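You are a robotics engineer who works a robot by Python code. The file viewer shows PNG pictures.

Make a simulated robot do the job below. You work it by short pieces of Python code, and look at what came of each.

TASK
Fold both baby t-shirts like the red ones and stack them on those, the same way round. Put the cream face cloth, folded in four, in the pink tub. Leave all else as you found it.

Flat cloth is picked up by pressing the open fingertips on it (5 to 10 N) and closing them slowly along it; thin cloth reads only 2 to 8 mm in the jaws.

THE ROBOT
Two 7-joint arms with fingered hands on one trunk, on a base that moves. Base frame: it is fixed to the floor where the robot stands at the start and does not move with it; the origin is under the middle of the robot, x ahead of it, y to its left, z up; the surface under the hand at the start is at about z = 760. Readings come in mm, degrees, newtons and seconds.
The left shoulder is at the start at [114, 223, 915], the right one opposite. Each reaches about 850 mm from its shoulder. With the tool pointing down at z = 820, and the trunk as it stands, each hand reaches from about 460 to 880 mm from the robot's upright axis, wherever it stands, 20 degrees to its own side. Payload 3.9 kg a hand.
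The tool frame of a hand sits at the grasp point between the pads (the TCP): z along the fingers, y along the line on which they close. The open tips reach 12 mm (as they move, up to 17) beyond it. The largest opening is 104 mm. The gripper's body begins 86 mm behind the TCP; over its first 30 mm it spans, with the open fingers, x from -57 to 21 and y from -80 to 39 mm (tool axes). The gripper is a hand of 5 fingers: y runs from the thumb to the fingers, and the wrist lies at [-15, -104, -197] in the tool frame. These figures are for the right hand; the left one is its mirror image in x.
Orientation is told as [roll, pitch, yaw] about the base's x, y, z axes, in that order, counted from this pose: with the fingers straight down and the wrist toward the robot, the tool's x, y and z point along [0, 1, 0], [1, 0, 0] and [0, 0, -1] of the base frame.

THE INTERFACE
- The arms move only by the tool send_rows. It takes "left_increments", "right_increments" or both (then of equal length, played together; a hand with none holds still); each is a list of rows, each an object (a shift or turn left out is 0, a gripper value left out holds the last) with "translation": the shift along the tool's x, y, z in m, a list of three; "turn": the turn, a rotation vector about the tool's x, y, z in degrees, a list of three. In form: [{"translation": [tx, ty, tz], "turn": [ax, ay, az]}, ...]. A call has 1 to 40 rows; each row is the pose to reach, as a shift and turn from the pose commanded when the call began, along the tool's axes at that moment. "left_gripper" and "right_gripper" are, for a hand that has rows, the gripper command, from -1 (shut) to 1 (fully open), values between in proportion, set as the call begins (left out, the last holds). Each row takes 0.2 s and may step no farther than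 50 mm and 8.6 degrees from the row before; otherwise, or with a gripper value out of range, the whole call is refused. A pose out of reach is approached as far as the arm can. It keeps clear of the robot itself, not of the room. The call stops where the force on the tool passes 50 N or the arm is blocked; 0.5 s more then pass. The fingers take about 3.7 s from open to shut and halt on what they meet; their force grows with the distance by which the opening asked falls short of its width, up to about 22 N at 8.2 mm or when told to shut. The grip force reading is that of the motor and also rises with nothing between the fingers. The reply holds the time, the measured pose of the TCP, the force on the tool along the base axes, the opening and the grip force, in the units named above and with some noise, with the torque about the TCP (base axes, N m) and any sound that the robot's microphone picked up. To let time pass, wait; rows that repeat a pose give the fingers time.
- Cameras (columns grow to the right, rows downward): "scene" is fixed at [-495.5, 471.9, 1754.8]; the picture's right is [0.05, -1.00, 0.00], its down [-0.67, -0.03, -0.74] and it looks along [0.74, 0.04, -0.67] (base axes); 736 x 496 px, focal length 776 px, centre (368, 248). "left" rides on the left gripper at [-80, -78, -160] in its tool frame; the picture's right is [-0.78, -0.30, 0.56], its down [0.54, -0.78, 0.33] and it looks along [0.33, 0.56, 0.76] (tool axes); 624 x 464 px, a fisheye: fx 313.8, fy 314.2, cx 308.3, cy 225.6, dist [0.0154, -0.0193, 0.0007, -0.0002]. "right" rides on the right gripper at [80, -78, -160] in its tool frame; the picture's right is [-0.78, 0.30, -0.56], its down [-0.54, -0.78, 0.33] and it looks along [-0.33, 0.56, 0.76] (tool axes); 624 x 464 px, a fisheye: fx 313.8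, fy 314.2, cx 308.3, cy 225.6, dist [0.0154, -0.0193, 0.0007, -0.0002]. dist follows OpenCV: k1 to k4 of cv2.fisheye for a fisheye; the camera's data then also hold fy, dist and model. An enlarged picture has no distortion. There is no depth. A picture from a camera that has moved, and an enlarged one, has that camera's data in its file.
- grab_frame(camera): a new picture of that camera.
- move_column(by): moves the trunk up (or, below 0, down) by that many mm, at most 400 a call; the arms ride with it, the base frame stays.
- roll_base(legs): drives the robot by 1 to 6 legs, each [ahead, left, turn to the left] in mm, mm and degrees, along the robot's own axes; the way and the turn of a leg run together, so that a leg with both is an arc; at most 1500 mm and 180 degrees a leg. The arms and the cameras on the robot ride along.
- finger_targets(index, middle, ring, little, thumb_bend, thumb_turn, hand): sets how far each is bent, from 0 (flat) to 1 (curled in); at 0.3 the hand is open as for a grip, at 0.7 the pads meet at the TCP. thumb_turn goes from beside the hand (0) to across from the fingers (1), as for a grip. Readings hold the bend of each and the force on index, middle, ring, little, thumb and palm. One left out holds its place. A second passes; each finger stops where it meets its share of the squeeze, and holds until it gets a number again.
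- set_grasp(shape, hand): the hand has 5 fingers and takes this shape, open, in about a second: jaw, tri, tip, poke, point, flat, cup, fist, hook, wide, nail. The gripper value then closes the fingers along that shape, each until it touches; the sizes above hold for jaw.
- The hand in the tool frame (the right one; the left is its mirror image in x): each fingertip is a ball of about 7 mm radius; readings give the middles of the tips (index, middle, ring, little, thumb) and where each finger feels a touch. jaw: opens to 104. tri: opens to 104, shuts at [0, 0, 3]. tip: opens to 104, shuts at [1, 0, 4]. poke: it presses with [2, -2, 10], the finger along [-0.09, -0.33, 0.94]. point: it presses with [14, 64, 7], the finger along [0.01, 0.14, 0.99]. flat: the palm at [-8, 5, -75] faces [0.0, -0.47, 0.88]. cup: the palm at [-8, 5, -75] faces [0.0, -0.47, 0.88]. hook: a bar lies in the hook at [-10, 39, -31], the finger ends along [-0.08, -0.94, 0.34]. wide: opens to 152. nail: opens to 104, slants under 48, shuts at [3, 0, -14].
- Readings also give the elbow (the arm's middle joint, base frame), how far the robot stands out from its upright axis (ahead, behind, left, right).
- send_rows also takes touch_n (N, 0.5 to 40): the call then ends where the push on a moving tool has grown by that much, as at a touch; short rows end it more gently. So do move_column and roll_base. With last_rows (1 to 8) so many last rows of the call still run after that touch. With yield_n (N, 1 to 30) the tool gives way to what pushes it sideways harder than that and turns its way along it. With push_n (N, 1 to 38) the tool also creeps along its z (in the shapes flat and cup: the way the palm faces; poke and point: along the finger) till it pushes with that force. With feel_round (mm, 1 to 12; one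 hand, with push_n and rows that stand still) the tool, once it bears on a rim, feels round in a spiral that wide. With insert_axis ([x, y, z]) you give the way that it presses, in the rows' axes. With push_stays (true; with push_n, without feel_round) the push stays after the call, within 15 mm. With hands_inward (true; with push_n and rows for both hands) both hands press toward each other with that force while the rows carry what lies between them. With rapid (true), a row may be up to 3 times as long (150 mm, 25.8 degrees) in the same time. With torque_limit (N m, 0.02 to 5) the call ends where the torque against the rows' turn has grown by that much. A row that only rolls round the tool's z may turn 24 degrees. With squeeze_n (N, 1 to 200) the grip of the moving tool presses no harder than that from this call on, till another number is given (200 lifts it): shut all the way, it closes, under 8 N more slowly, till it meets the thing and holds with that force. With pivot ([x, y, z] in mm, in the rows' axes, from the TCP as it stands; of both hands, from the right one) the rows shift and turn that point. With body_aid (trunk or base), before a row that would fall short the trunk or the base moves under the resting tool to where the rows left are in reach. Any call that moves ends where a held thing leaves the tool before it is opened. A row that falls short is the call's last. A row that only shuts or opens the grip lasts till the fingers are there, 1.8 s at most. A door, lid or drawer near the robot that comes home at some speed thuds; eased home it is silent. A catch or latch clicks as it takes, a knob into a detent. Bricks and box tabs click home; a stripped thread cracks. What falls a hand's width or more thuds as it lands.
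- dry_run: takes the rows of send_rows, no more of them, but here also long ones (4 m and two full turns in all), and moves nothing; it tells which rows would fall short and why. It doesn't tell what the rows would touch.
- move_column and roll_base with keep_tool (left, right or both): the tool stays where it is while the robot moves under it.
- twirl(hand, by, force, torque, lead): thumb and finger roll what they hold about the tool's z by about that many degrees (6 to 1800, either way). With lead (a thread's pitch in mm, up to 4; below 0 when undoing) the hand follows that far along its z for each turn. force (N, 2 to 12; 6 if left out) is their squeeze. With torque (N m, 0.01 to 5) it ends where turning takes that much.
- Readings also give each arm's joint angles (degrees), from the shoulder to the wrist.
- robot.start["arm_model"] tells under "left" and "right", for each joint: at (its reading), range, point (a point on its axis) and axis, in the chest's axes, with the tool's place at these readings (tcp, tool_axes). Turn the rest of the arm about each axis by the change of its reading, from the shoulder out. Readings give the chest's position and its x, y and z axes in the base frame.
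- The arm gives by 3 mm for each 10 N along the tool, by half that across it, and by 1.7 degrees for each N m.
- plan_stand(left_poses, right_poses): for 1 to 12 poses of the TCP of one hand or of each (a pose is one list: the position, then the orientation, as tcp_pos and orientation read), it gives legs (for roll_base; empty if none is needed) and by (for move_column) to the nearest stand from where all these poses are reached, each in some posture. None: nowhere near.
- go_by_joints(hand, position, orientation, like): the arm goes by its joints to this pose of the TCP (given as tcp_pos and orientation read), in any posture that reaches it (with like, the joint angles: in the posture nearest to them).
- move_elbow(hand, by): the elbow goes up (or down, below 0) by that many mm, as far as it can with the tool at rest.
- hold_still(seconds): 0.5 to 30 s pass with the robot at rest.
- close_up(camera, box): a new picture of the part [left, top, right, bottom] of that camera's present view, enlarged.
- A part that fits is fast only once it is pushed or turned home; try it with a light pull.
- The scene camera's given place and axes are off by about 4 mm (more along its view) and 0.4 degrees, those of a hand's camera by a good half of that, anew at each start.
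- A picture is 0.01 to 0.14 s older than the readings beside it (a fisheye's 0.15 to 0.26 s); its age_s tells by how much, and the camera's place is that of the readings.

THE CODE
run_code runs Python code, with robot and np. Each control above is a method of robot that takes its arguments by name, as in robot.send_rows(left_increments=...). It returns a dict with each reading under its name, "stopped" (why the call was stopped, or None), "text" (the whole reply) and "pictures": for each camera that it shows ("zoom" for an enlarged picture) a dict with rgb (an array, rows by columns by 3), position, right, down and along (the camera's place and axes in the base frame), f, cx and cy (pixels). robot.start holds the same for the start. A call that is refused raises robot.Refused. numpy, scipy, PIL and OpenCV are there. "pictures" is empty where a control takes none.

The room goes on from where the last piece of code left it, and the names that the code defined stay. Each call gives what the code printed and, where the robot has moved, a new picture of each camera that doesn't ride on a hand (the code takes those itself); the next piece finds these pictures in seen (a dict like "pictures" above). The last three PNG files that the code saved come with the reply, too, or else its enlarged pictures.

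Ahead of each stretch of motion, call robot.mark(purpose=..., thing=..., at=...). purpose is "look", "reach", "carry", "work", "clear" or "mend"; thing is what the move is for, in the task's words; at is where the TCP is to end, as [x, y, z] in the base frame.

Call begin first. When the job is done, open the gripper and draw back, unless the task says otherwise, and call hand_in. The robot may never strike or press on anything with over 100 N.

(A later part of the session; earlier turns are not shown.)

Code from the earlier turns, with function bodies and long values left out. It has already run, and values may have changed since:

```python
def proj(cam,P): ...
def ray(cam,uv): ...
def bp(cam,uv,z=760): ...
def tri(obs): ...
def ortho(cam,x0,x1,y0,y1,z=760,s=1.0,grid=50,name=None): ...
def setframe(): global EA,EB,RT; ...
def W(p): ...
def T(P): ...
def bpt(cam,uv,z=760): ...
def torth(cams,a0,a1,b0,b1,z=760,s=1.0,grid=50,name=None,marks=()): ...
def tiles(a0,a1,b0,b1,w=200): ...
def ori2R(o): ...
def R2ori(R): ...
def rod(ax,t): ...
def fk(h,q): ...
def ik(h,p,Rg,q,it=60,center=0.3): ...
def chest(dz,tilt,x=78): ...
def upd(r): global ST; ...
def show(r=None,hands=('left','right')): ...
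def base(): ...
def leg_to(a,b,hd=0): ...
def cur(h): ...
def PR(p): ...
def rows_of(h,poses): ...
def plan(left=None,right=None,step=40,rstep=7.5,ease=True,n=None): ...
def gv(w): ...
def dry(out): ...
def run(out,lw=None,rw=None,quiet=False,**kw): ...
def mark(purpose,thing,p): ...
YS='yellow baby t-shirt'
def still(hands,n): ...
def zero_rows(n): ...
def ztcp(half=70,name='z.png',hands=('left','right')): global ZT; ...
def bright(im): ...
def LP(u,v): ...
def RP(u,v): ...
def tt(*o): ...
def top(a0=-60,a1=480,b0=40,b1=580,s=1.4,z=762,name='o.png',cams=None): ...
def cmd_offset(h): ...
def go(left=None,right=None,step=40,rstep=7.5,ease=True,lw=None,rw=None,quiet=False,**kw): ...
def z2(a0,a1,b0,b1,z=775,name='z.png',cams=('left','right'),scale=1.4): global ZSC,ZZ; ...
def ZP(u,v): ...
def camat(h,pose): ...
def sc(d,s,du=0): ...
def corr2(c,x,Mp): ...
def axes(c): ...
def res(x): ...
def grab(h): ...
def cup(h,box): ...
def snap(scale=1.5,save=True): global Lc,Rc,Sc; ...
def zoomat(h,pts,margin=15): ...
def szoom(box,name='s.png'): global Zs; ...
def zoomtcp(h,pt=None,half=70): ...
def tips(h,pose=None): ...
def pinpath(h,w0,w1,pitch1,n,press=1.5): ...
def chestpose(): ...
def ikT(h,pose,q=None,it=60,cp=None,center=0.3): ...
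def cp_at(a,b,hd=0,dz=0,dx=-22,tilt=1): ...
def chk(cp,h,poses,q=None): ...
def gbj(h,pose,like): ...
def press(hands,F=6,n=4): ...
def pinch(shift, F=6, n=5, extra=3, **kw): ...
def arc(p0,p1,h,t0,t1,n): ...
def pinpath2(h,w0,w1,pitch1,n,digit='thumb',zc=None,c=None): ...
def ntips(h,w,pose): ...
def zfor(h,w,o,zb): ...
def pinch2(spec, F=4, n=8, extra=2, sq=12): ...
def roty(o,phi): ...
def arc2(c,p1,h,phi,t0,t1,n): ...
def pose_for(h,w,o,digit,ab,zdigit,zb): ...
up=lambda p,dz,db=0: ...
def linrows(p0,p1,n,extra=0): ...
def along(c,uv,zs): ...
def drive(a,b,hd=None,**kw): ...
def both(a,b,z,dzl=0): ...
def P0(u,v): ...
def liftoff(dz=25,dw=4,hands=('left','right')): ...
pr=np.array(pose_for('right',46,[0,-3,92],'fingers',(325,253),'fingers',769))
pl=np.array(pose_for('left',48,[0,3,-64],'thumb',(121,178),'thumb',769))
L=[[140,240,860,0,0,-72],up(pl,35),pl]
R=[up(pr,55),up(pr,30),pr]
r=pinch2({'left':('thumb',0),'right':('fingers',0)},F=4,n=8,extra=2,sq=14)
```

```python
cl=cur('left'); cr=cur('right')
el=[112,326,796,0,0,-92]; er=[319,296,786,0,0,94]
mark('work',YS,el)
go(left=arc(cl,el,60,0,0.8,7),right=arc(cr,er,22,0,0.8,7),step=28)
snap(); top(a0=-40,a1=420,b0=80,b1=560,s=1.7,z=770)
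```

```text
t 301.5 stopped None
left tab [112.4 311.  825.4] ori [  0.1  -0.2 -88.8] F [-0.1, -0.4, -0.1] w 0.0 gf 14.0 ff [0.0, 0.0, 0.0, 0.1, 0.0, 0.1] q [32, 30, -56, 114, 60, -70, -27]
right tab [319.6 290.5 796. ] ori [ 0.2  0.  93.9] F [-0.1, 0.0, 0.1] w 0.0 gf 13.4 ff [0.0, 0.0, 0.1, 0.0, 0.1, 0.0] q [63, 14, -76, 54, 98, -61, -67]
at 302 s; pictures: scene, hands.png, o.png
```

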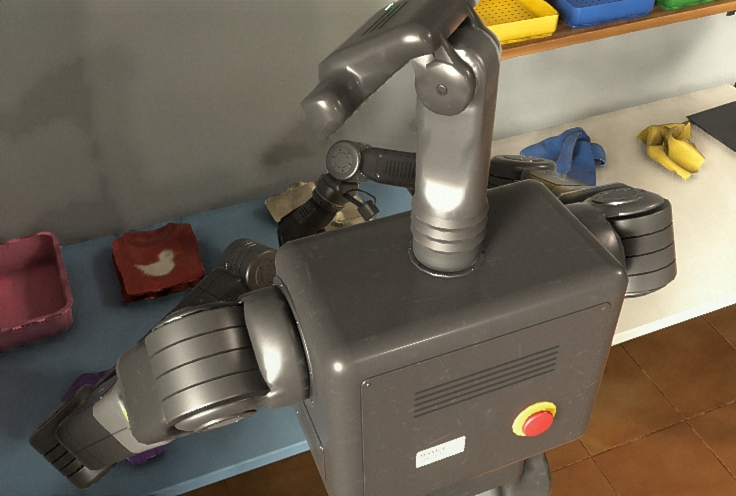

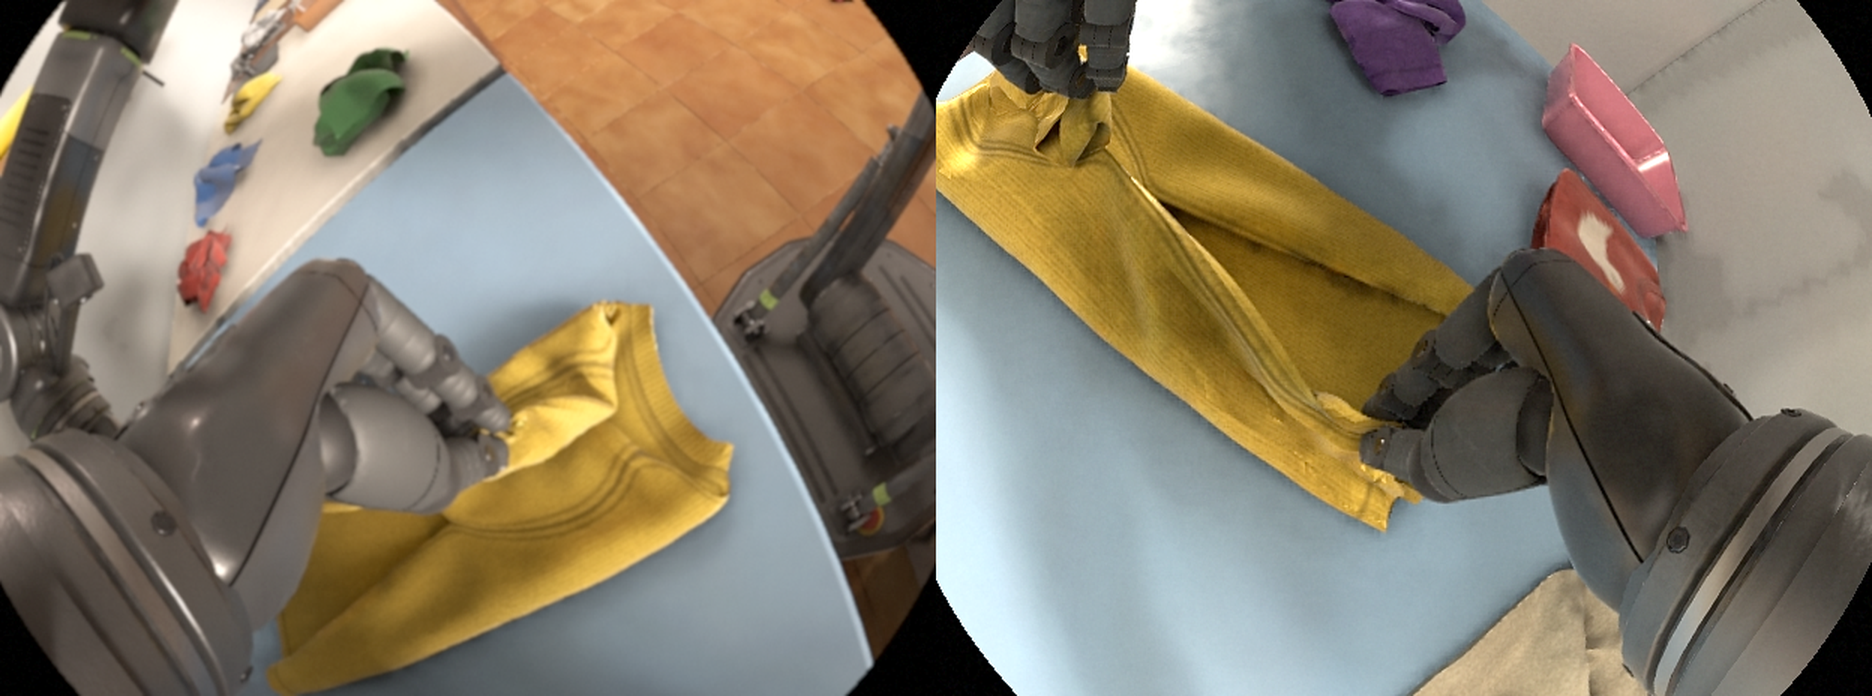

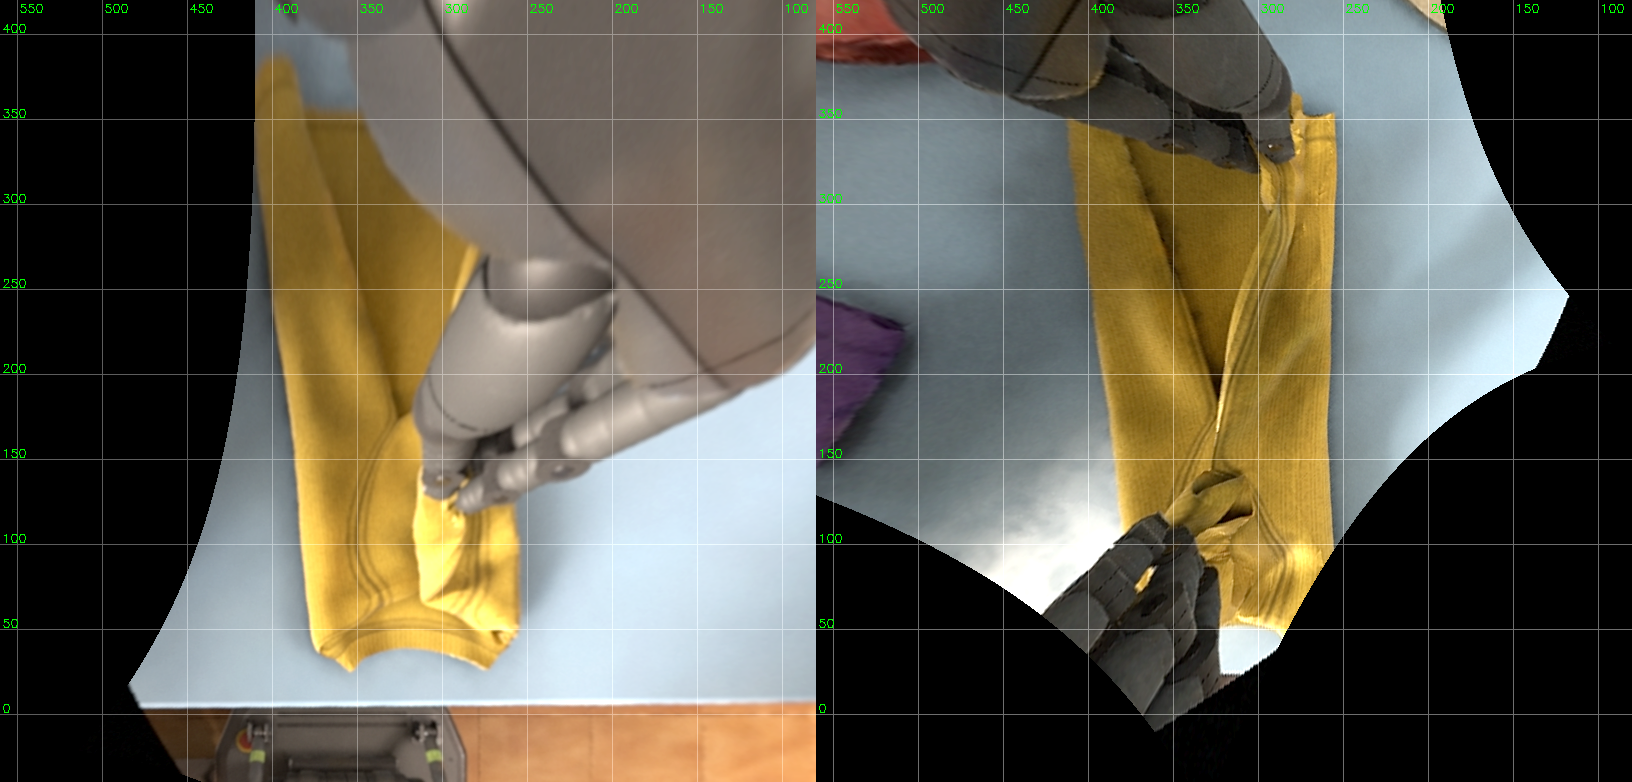

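```python
go(left=[[114,296,812,0,0,-90],[116,290,796,0,0,-90]],right=[[318,304,793,0,0,94],[318,313,786,0,0,94]],step=12)
snap(); top(a0=-40,a1=420,b0=80,b1=560,s=1.7,z=770)
```

```text
t 302.9 stopped None
left tab [115.9 289.6 796. ] ori [ -0.1  -0.2 -90.6] F [-0.1, -0.3, 0.3] w 0.0 gf 14.4 ff [0.0, 0.0, 0.1, 0.0, 0.0, 0.0] q [32, 26, -59, 108, 59, -68, -31]
right tab [318.1 313.8 785.6] ori [-0.2  0.2 93.9] F [0.0, 0.0, 0.0] w 0.0 gf 14.1 ff [0.0, 0.1, 0.0, 0.0, 0.0, 0.0] q [62, 10, -76, 51, 97, -60, -67]
at 303 s; pictures: scene, hands.png, o.png
```

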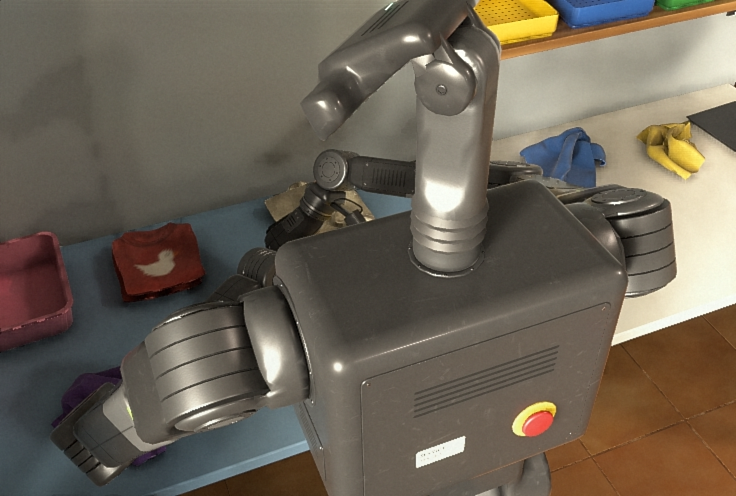

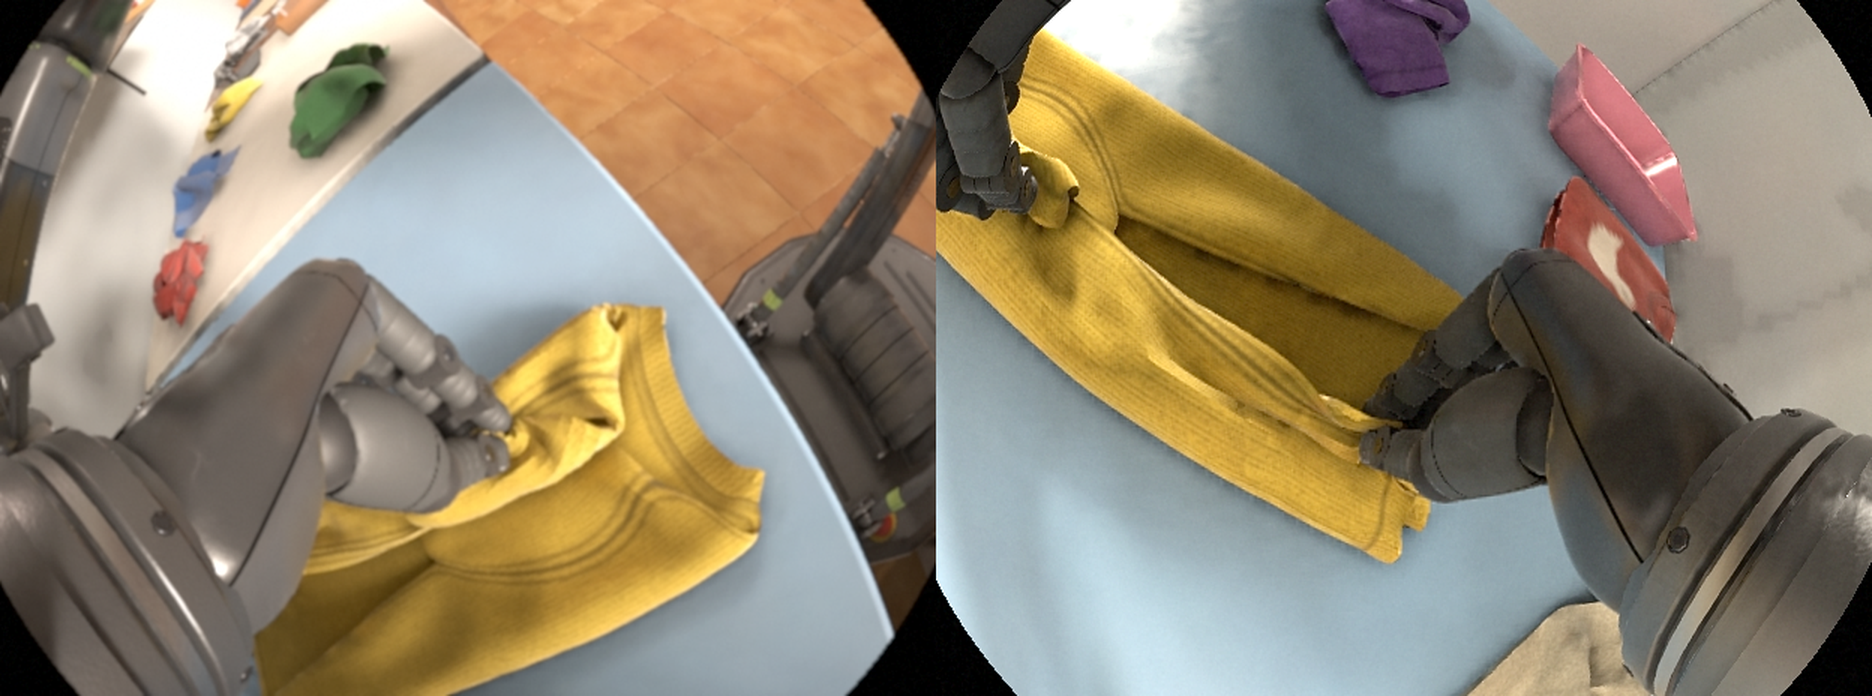

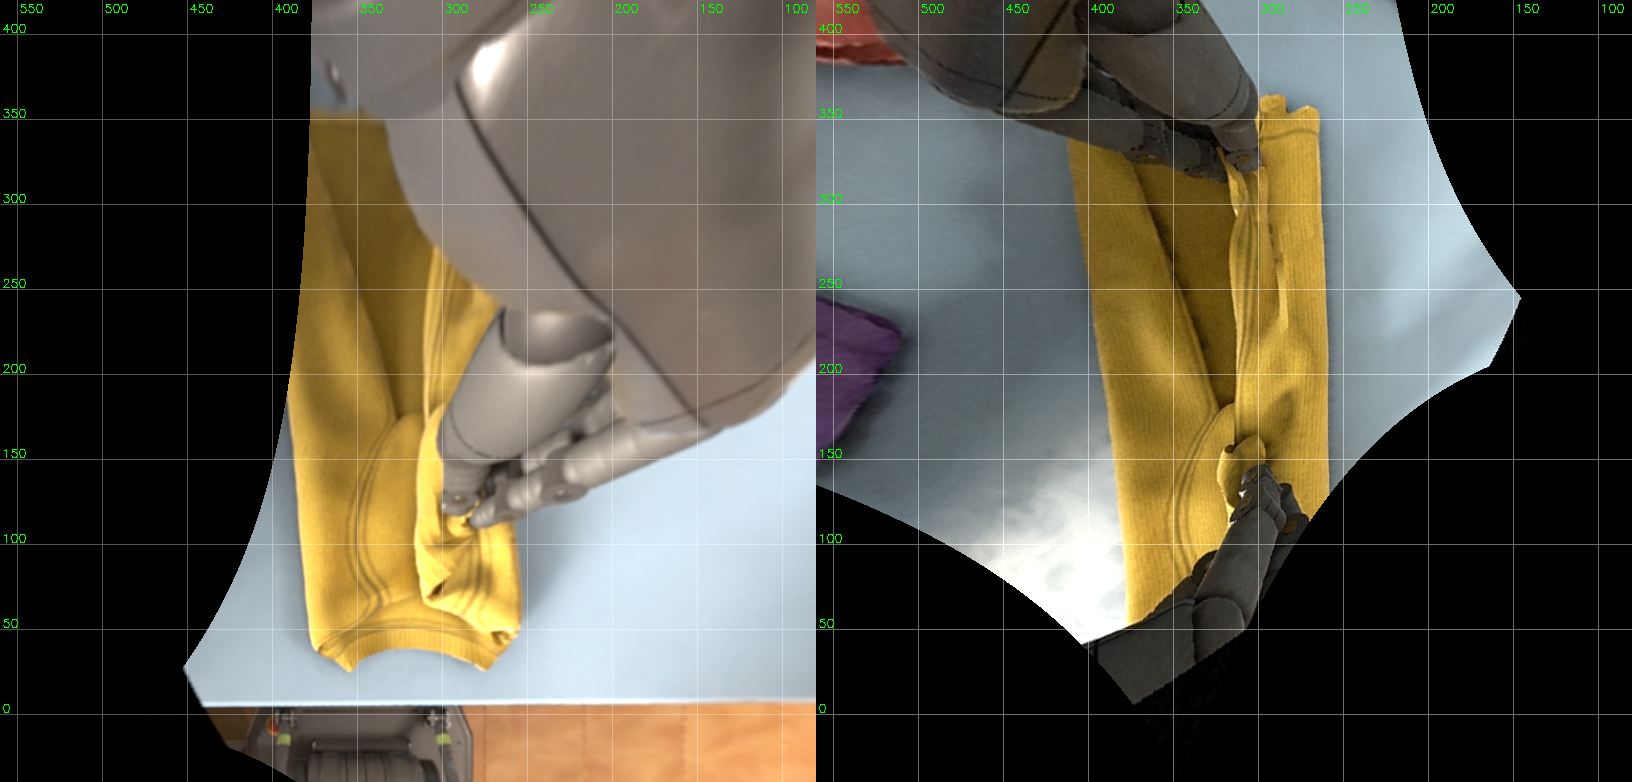

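```python
mark('mend',YS,[118,296,797])
go(left=[[118,268,834,0,0,-88],[122,225,830,0,0,-80],[124,200,812,0,0,-76]],step=25)
snap(); top(a0=-40,a1=420,b0=80,b1=560,s=1.7,z=770)
```

```text
t 305.4 stopped None
left tab [124.6 201.3 811.7] ori [ -0.1   0.2 -76.1] F [-0.1, -0.2, -0.1] w 0.0 gf 13.6 ff [0.1, 0.0, 0.1, 0.0, 0.0, 0.0] q [33, 12, -62, 104, 40, -71, -8]
at 306 s; pictures: scene, hands.png, o.png
```

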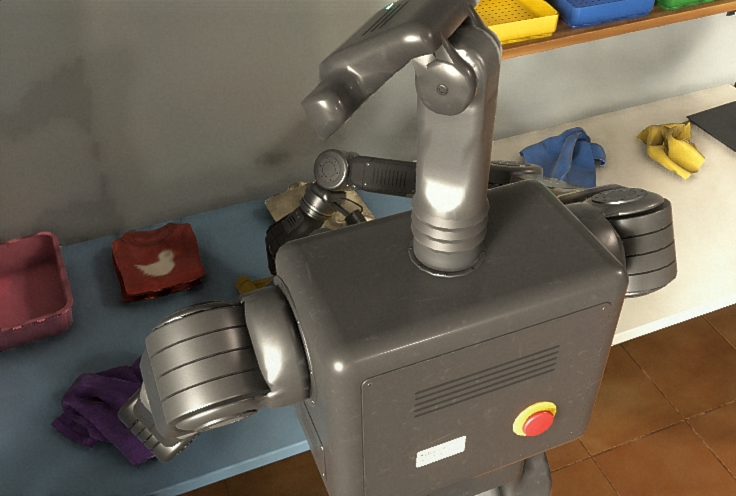

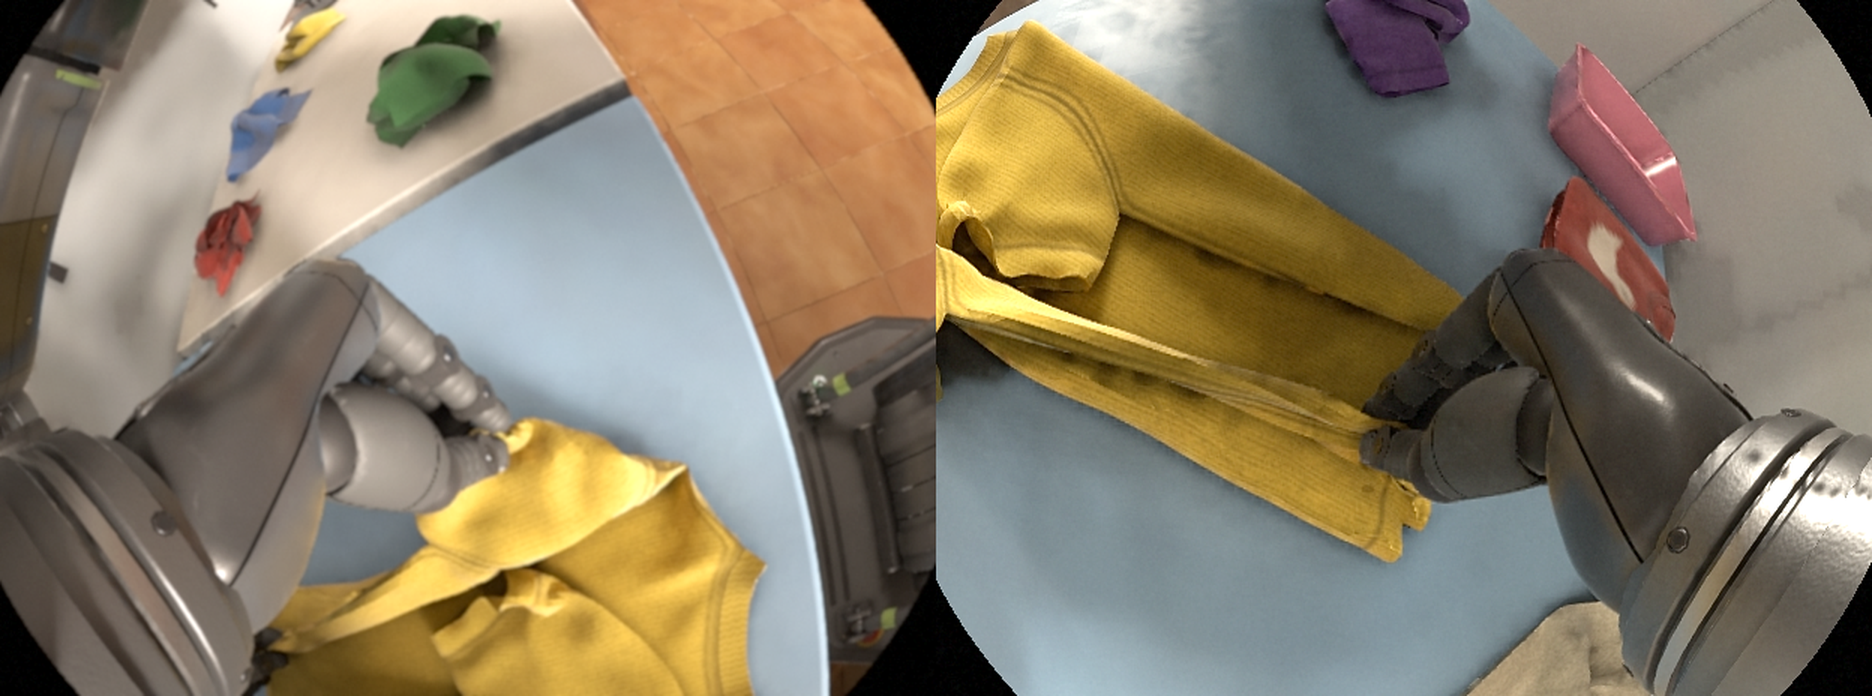

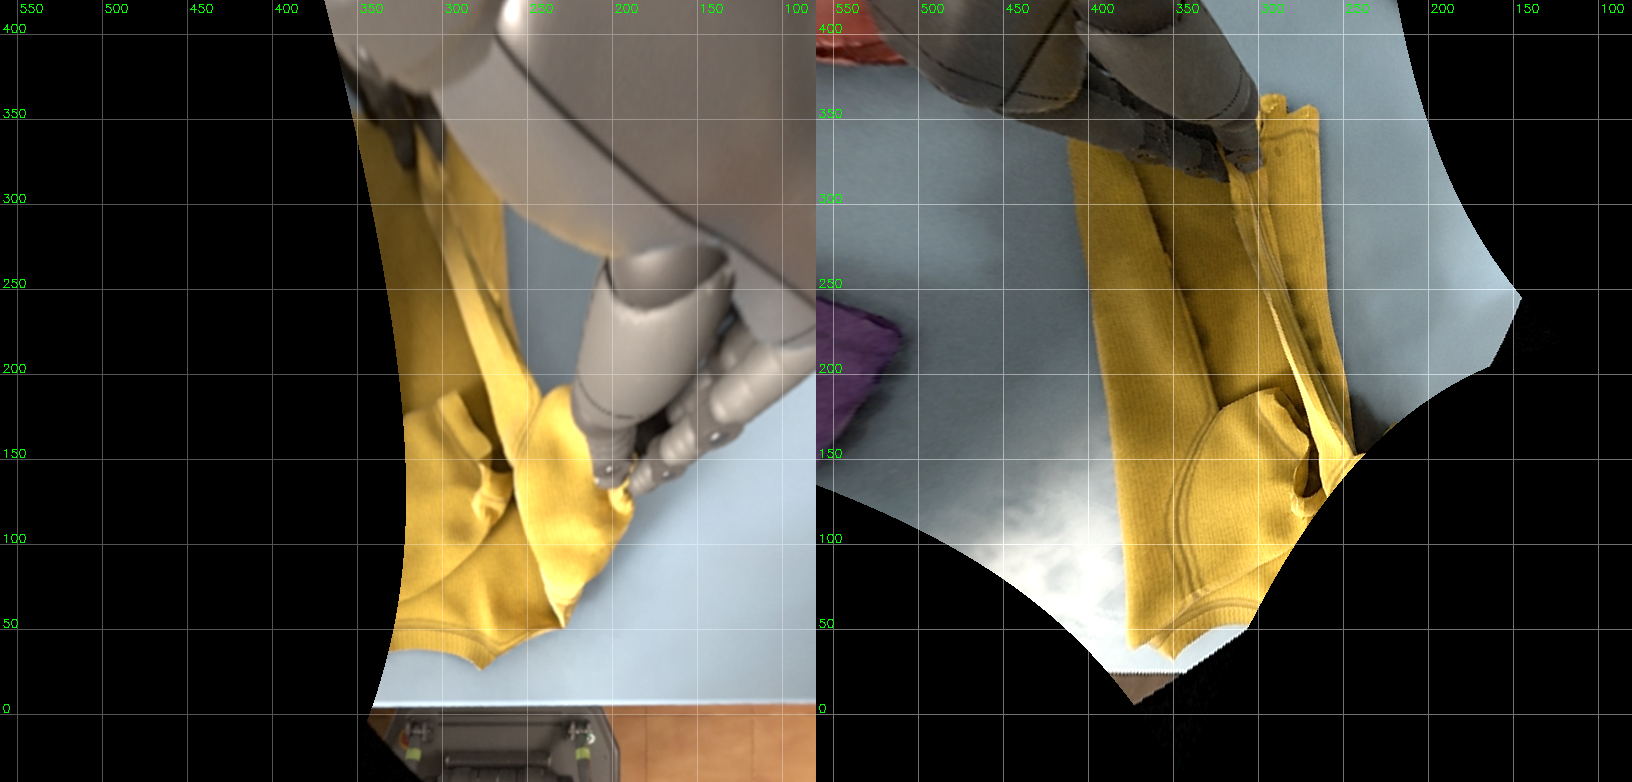

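```python
go(left=[[122,240,820,0,0,-82],[118,280,812,0,0,-90],[116,302,798,0,0,-94]],step=25)
snap(); top(a0=-40,a1=420,b0=80,b1=560,s=1.7,z=770)
```

```text
t 307.9 stopped None
left tab [115.7 300.8 798.3] ori [  0.1  -0.2 -93.6] F [-0.3, -0.4, 0.2] w 0.0 gf 14.2 ff [0.0, 0.0, 0.1, 0.1, 0.1, 0.0] q [34, 28, -60, 108, 62, -68, -34]
at 308 s; pictures: scene, hands.png, o.png
```

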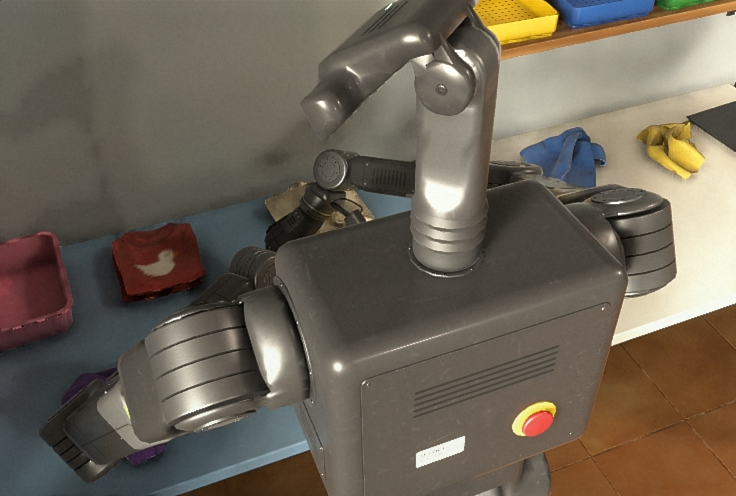

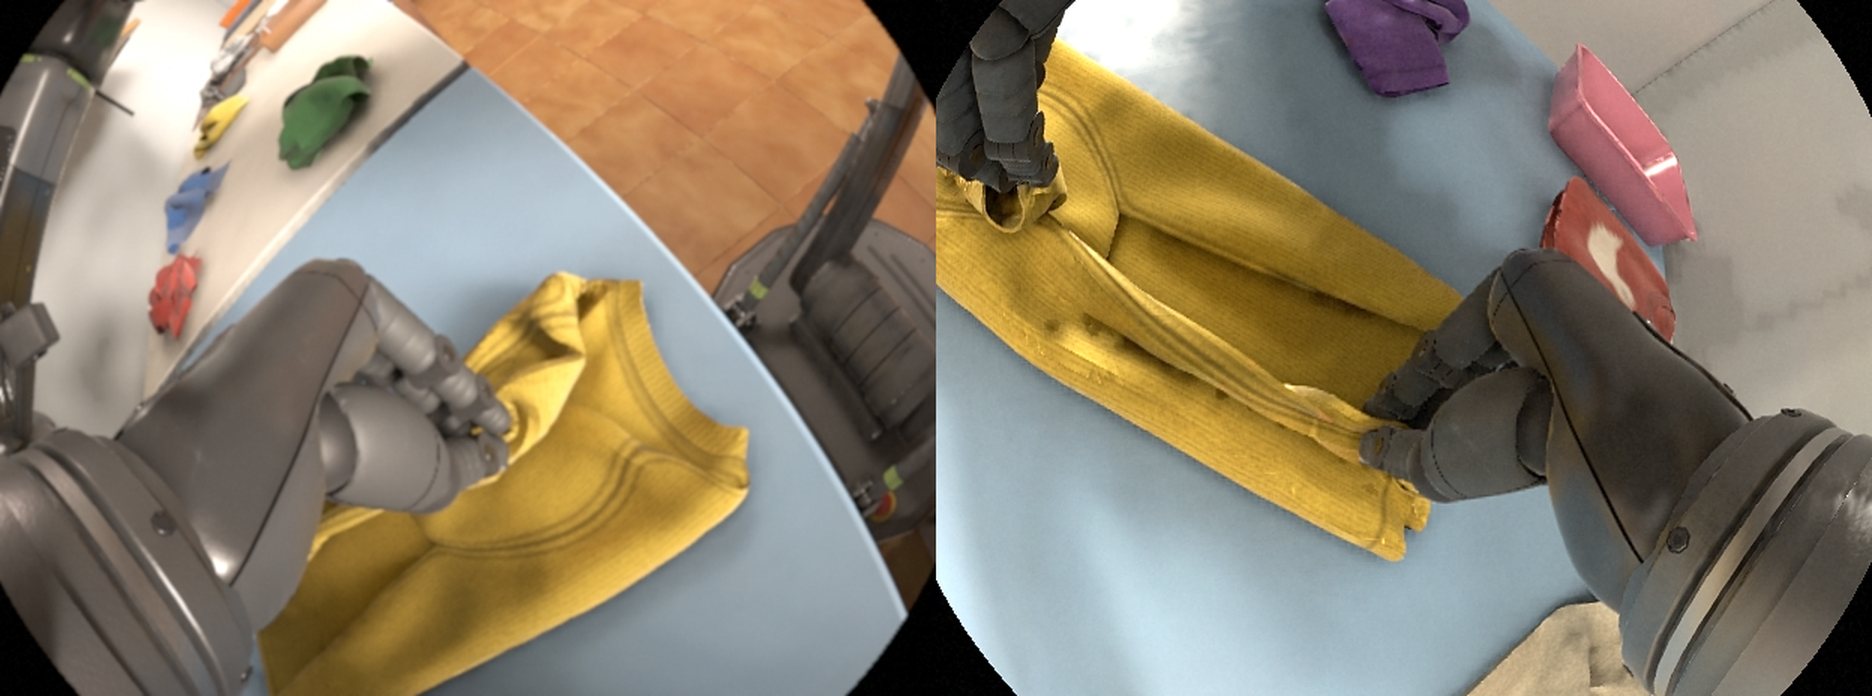

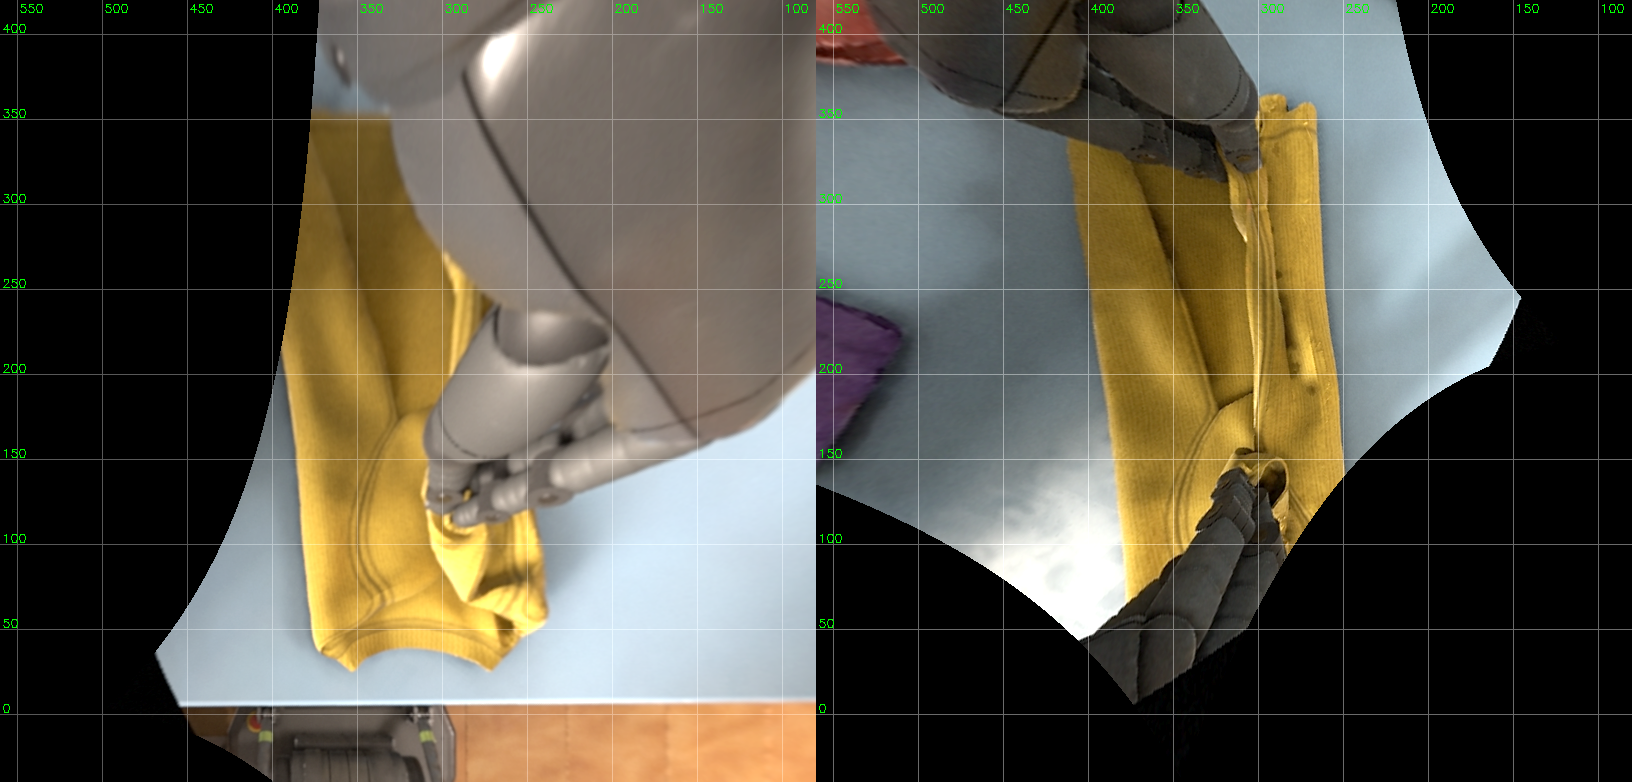

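```python
cl=cur('left'); cr=cur('right')
mark('clear',YS,cr+np.r_[0,26,45,0,0,0])
run({'left':np.vstack([linrows(cl,cl+np.r_[0,36,-2,0,0,0],4),cl+np.r_[0,42,16,0,0,0],cl+np.r_[0,46,45,0,0,0]]),
     'right':np.vstack([linrows(cr,cr+np.r_[0,22,1,0,0,0],4),cr+np.r_[0,25,18,0,0,0],cr+np.r_[0,26,45,0,0,0]])},lw=34,rw=26,quiet=True)
mark('reach',YS,[50,260,780])
go(left=[[105,385,875,-4,-3,-60],[95,400,880,-8,-5,-28]],right=[[230,260,880,4,-3,60],[105,235,880,8,-5,28]],lw=46,rw=46)
snap(); top(a0=-40,a1=420,b0=160,b1=480,s=2,z=772)
```

```text
t 313.0 stopped None
left tab [ 95.7 400.1 880.4] ori [ -7.6  -4.8 -28. ] F [-0.4, -0.6, 0.4] w 43.2 gf 0.1 ff [0.1, 0.1, 0.1, 0.0, 0.0, 0.0] q [8, 43, -38, 142, 25, -73, 35]
right tab [105.  234.7 879.8] ori [ 8.3 -5.  28.3] F [0.0, 0.0, 0.1] w 44.3 gf 0.0 ff [0.0, 0.0, 0.0, 0.0, 0.1, 0.0] q [43, 49, -76, 139, 21, -68, 62]
at 313 s; pictures: scene, hands.png, o.png
```

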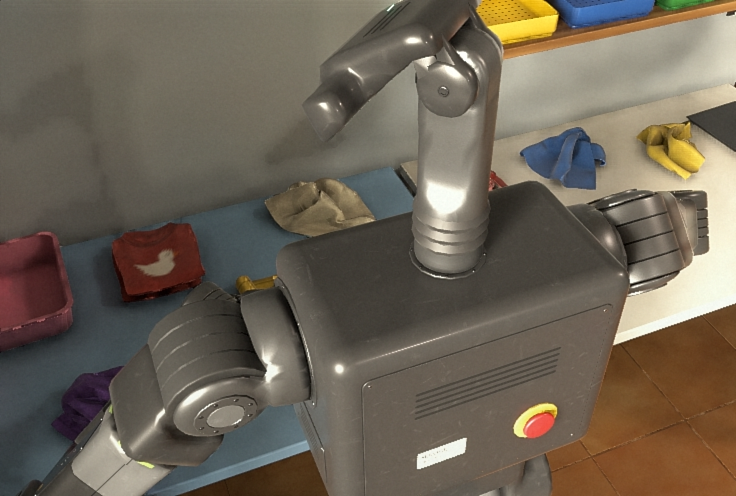

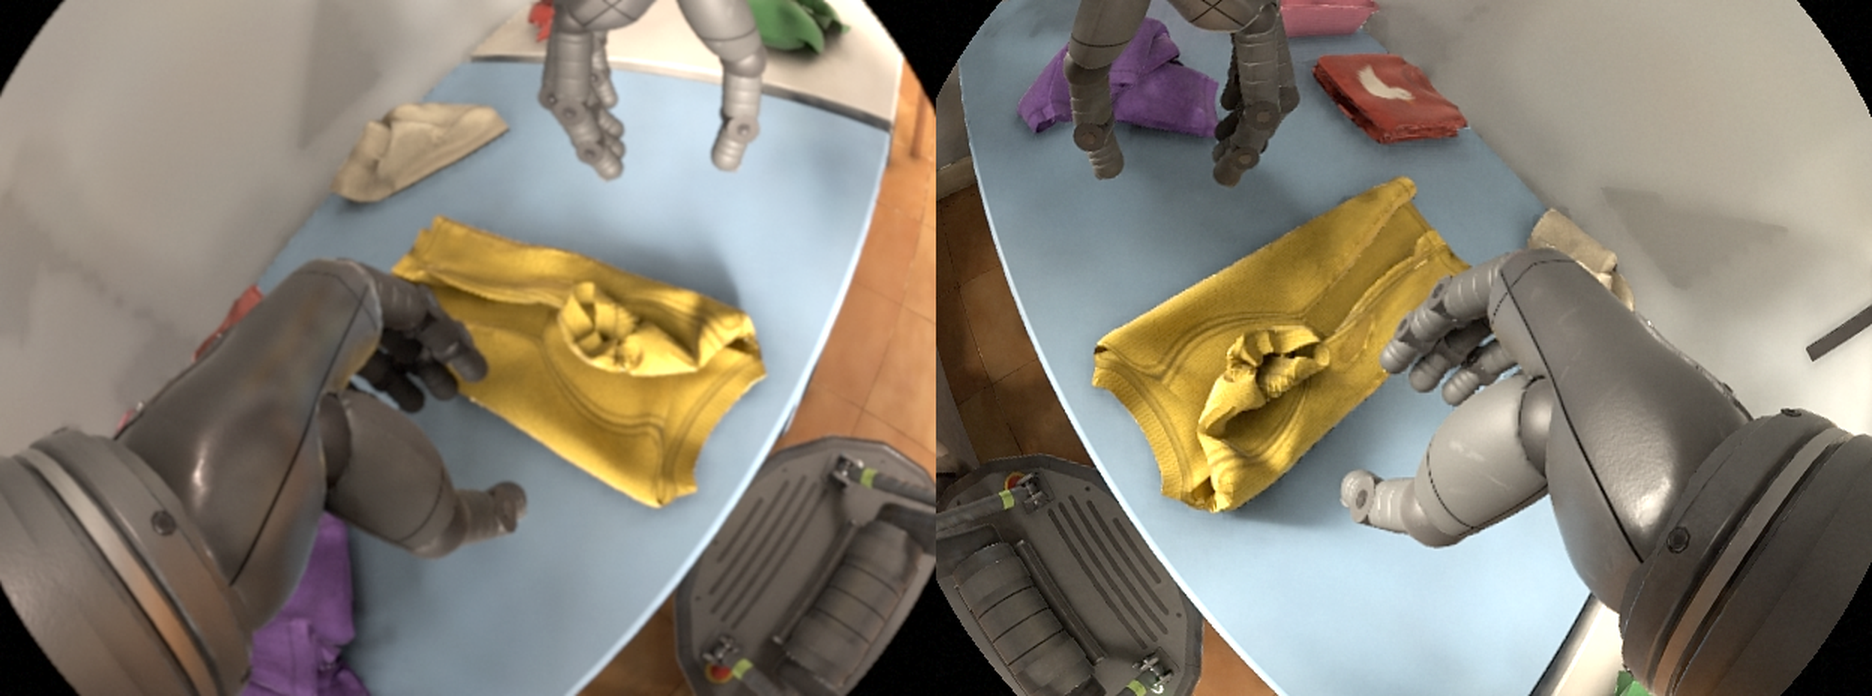

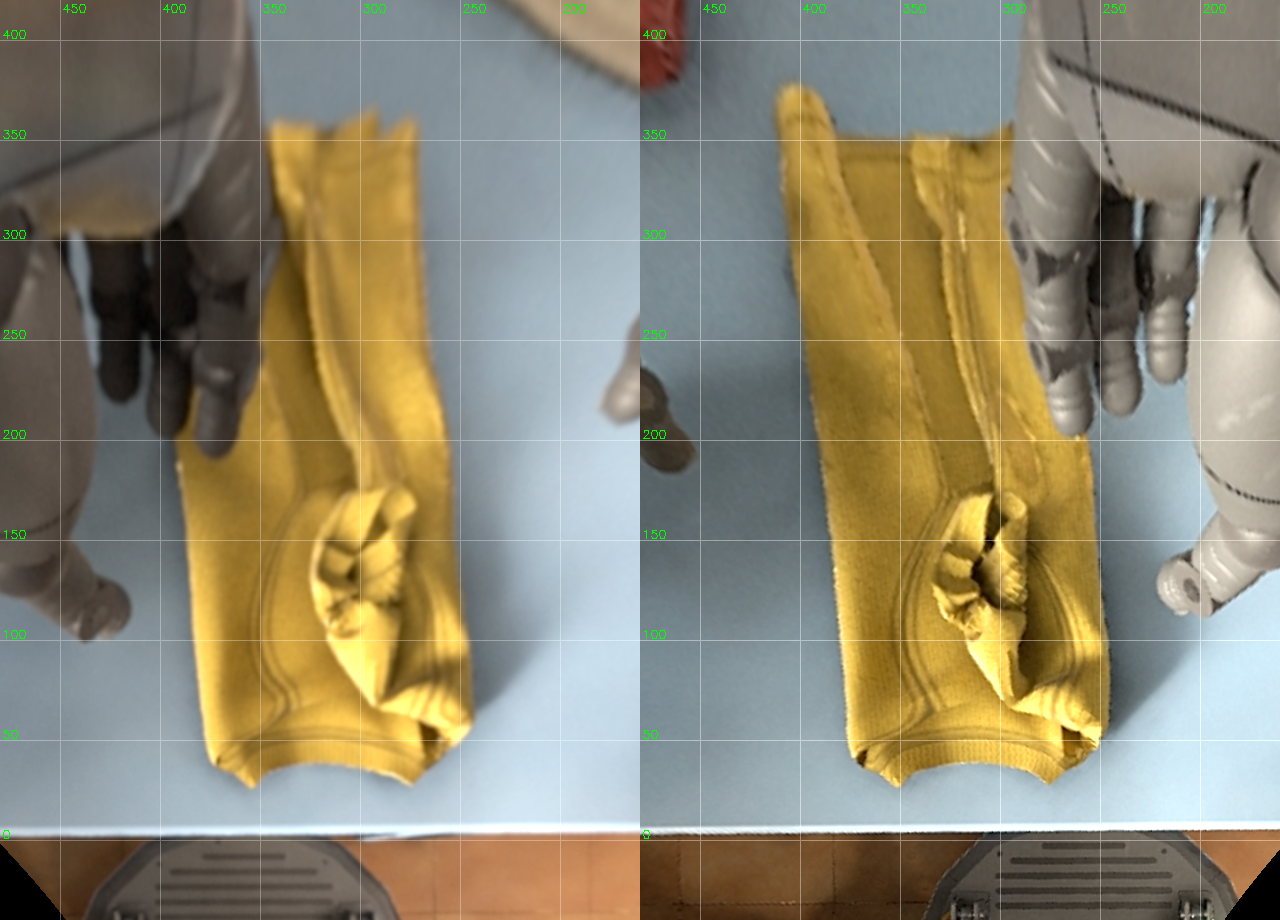

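```python
z2(20,190,235,385,z=775)
```

```text
at 313 s; pictures: z.png
```

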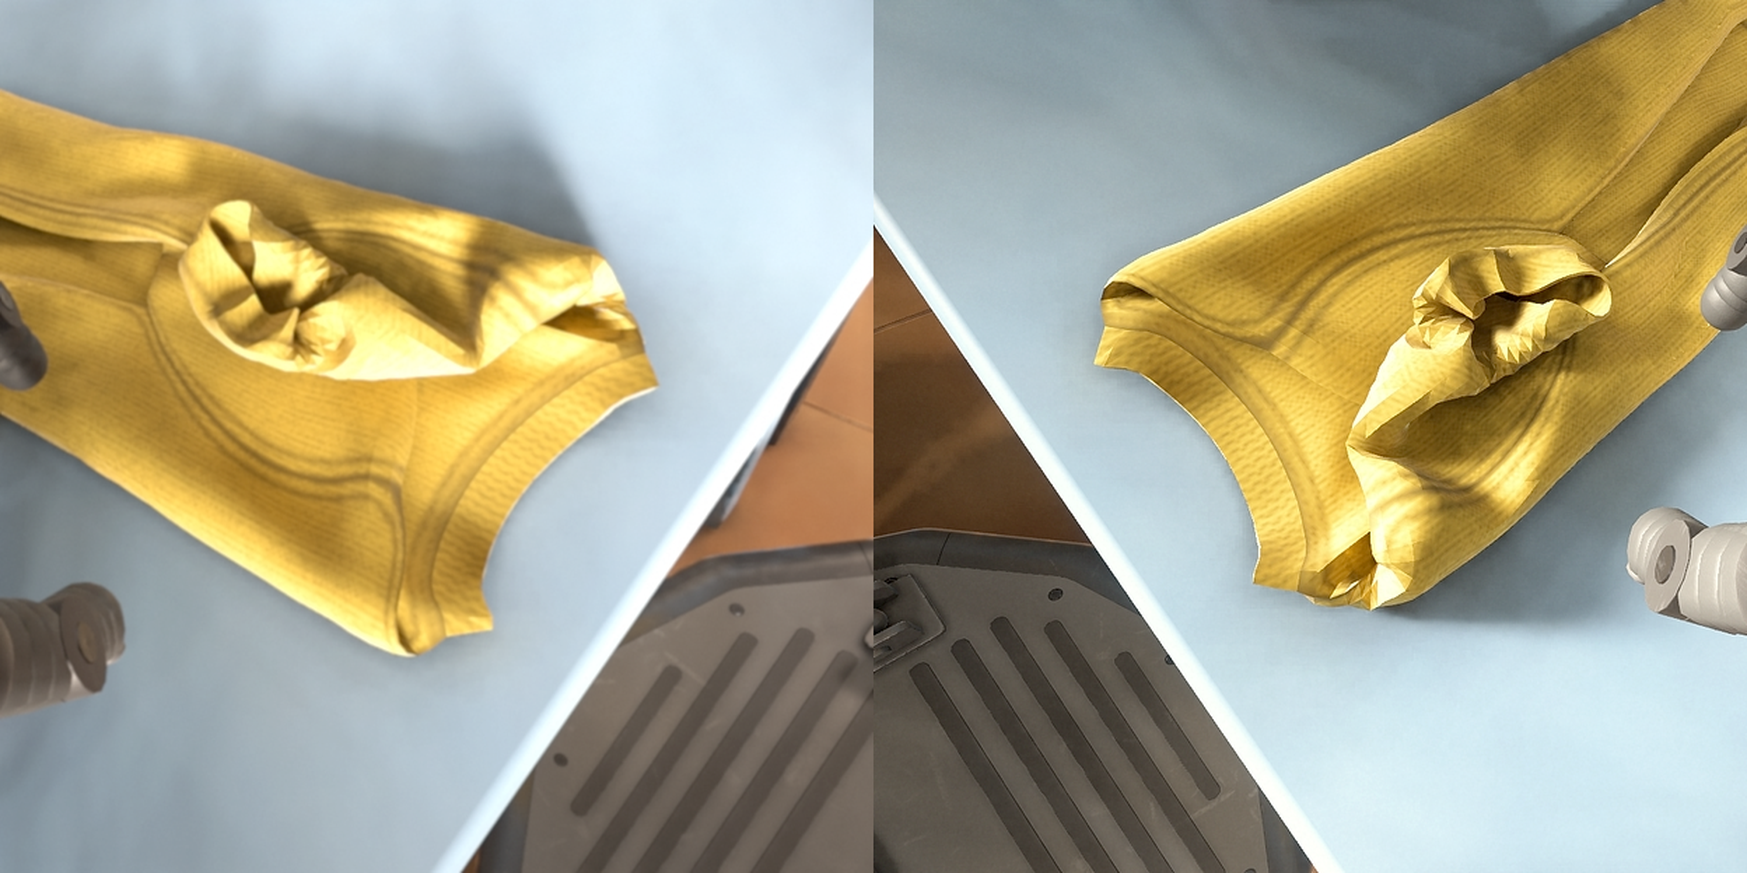

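```python
for n,l,r in [('collarR',(658,384),(1253,583)),('collarL',(493,629),(1094,364)),('cornerL',(412,657),(1103,292)),('cornerR',(600,252),(1385,603)),('cuff far',(237,202),(1608,300)),('cuff mid',(320,345),(1440,322)),('zfold',(475,370),(1349,447)),('cuff c',(330,280),(1495,378))]:
    print(n,end=' '); tt(ZP(*l),ZP(*r))
```

```text
collarR [ 27. 275. 774.] [0.2 0.2]
collarL [ 27. 353. 765.] [0.4 0.4]
cornerL [ 38. 373. 766.] [0.6 0.6]
cornerR [ 52. 250. 783.] [3.4 3.4]
cuff far [153. 285. 798.] [0.9 0.9]
cuff mid [107. 311. 781.] [1.6 1.6]
zfold [ 67. 293. 773.] [0.1 0.1]
cuff c [118. 288. 774.] [1.9 1.9]
at 313 s; pictures: none, as the robot has not moved
```

```python
pl=np.array(pose_for('left',40,[-8,-6,-22],'fingers',(71,356),'thumb',767))
pr=np.array(pose_for('right',42,[8,-6,24],'fingers',(81,268),'thumb',767))
print(pl.round(),ntips('left',40,pl).round()); print(pr.round(),ntips('right',42,pr).round())
mark('reach',YS,pr)
go(left=[up(pl,40),pl],right=[up(pr,40),pr],lw=40,rw=42,step=30)
r=press(['left','right'],F=5,n=4); show(r)
snap(); ztcp(70)
```

```text
[ 45. 364. 780.  -8.  -6. -22.] [[ 68. 348. 780.]
 [ 74. 364. 777.]
 [ 81. 379. 779.]
 [ 88. 395. 789.]
 [ 20. 374. 774.]]
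[ 54. 258. 780.   8.  -6.  24.] [[ 77. 276. 780.]
 [ 85. 260. 777.]
 [ 92. 245. 779.]
 [ 99. 230. 789.]
 [ 29. 247. 774.]]
t 314.7 stopped None
left tab [ 44.  364.5 779.3] ori [ -8.1  -5.8 -22.2] F [-0.3, -0.5, 0.5] w 40.3 gf 0.0 ff [0.0, 0.1, 0.0, 0.0, 0.1, 0.1] q [-9, 36, -47, 133, -5, -60, 42]
right tab [ 53.4 258.5 780.6] ori [ 7.8 -5.8 23.7] F [0.1, 0.0, 0.0] w 42.8 gf 0.0 ff [0.0, 0.1, 0.0, 0.0, 0.1, 0.0] q [28, 42, -86, 131, -8, -66, 73]
t 315.9 stopped None
left tab [ 44.3 362.8 774.9] ori [ -8.1  -5.9 -22.2] F [-1.4, 0.3, 5.8] w 40.3 gf 0.0 ff [0.0, 0.0, 0.0, 0.0, 5.1, 0.0] q [-9, 35, -47, 132, -5, -59, 42]
right tab [ 53.8 259.8 774.7] ori [ 7.7 -5.8 23.6] F [0.1, -0.7, 5.6] w 43.2 gf 0.0 ff [0.0, 0.1, 0.0, 0.1, 4.8, 0.0] q [27, 42, -86, 130, -8, -65, 73]
at 317 s; pictures: scene, hands.png, z.png
```

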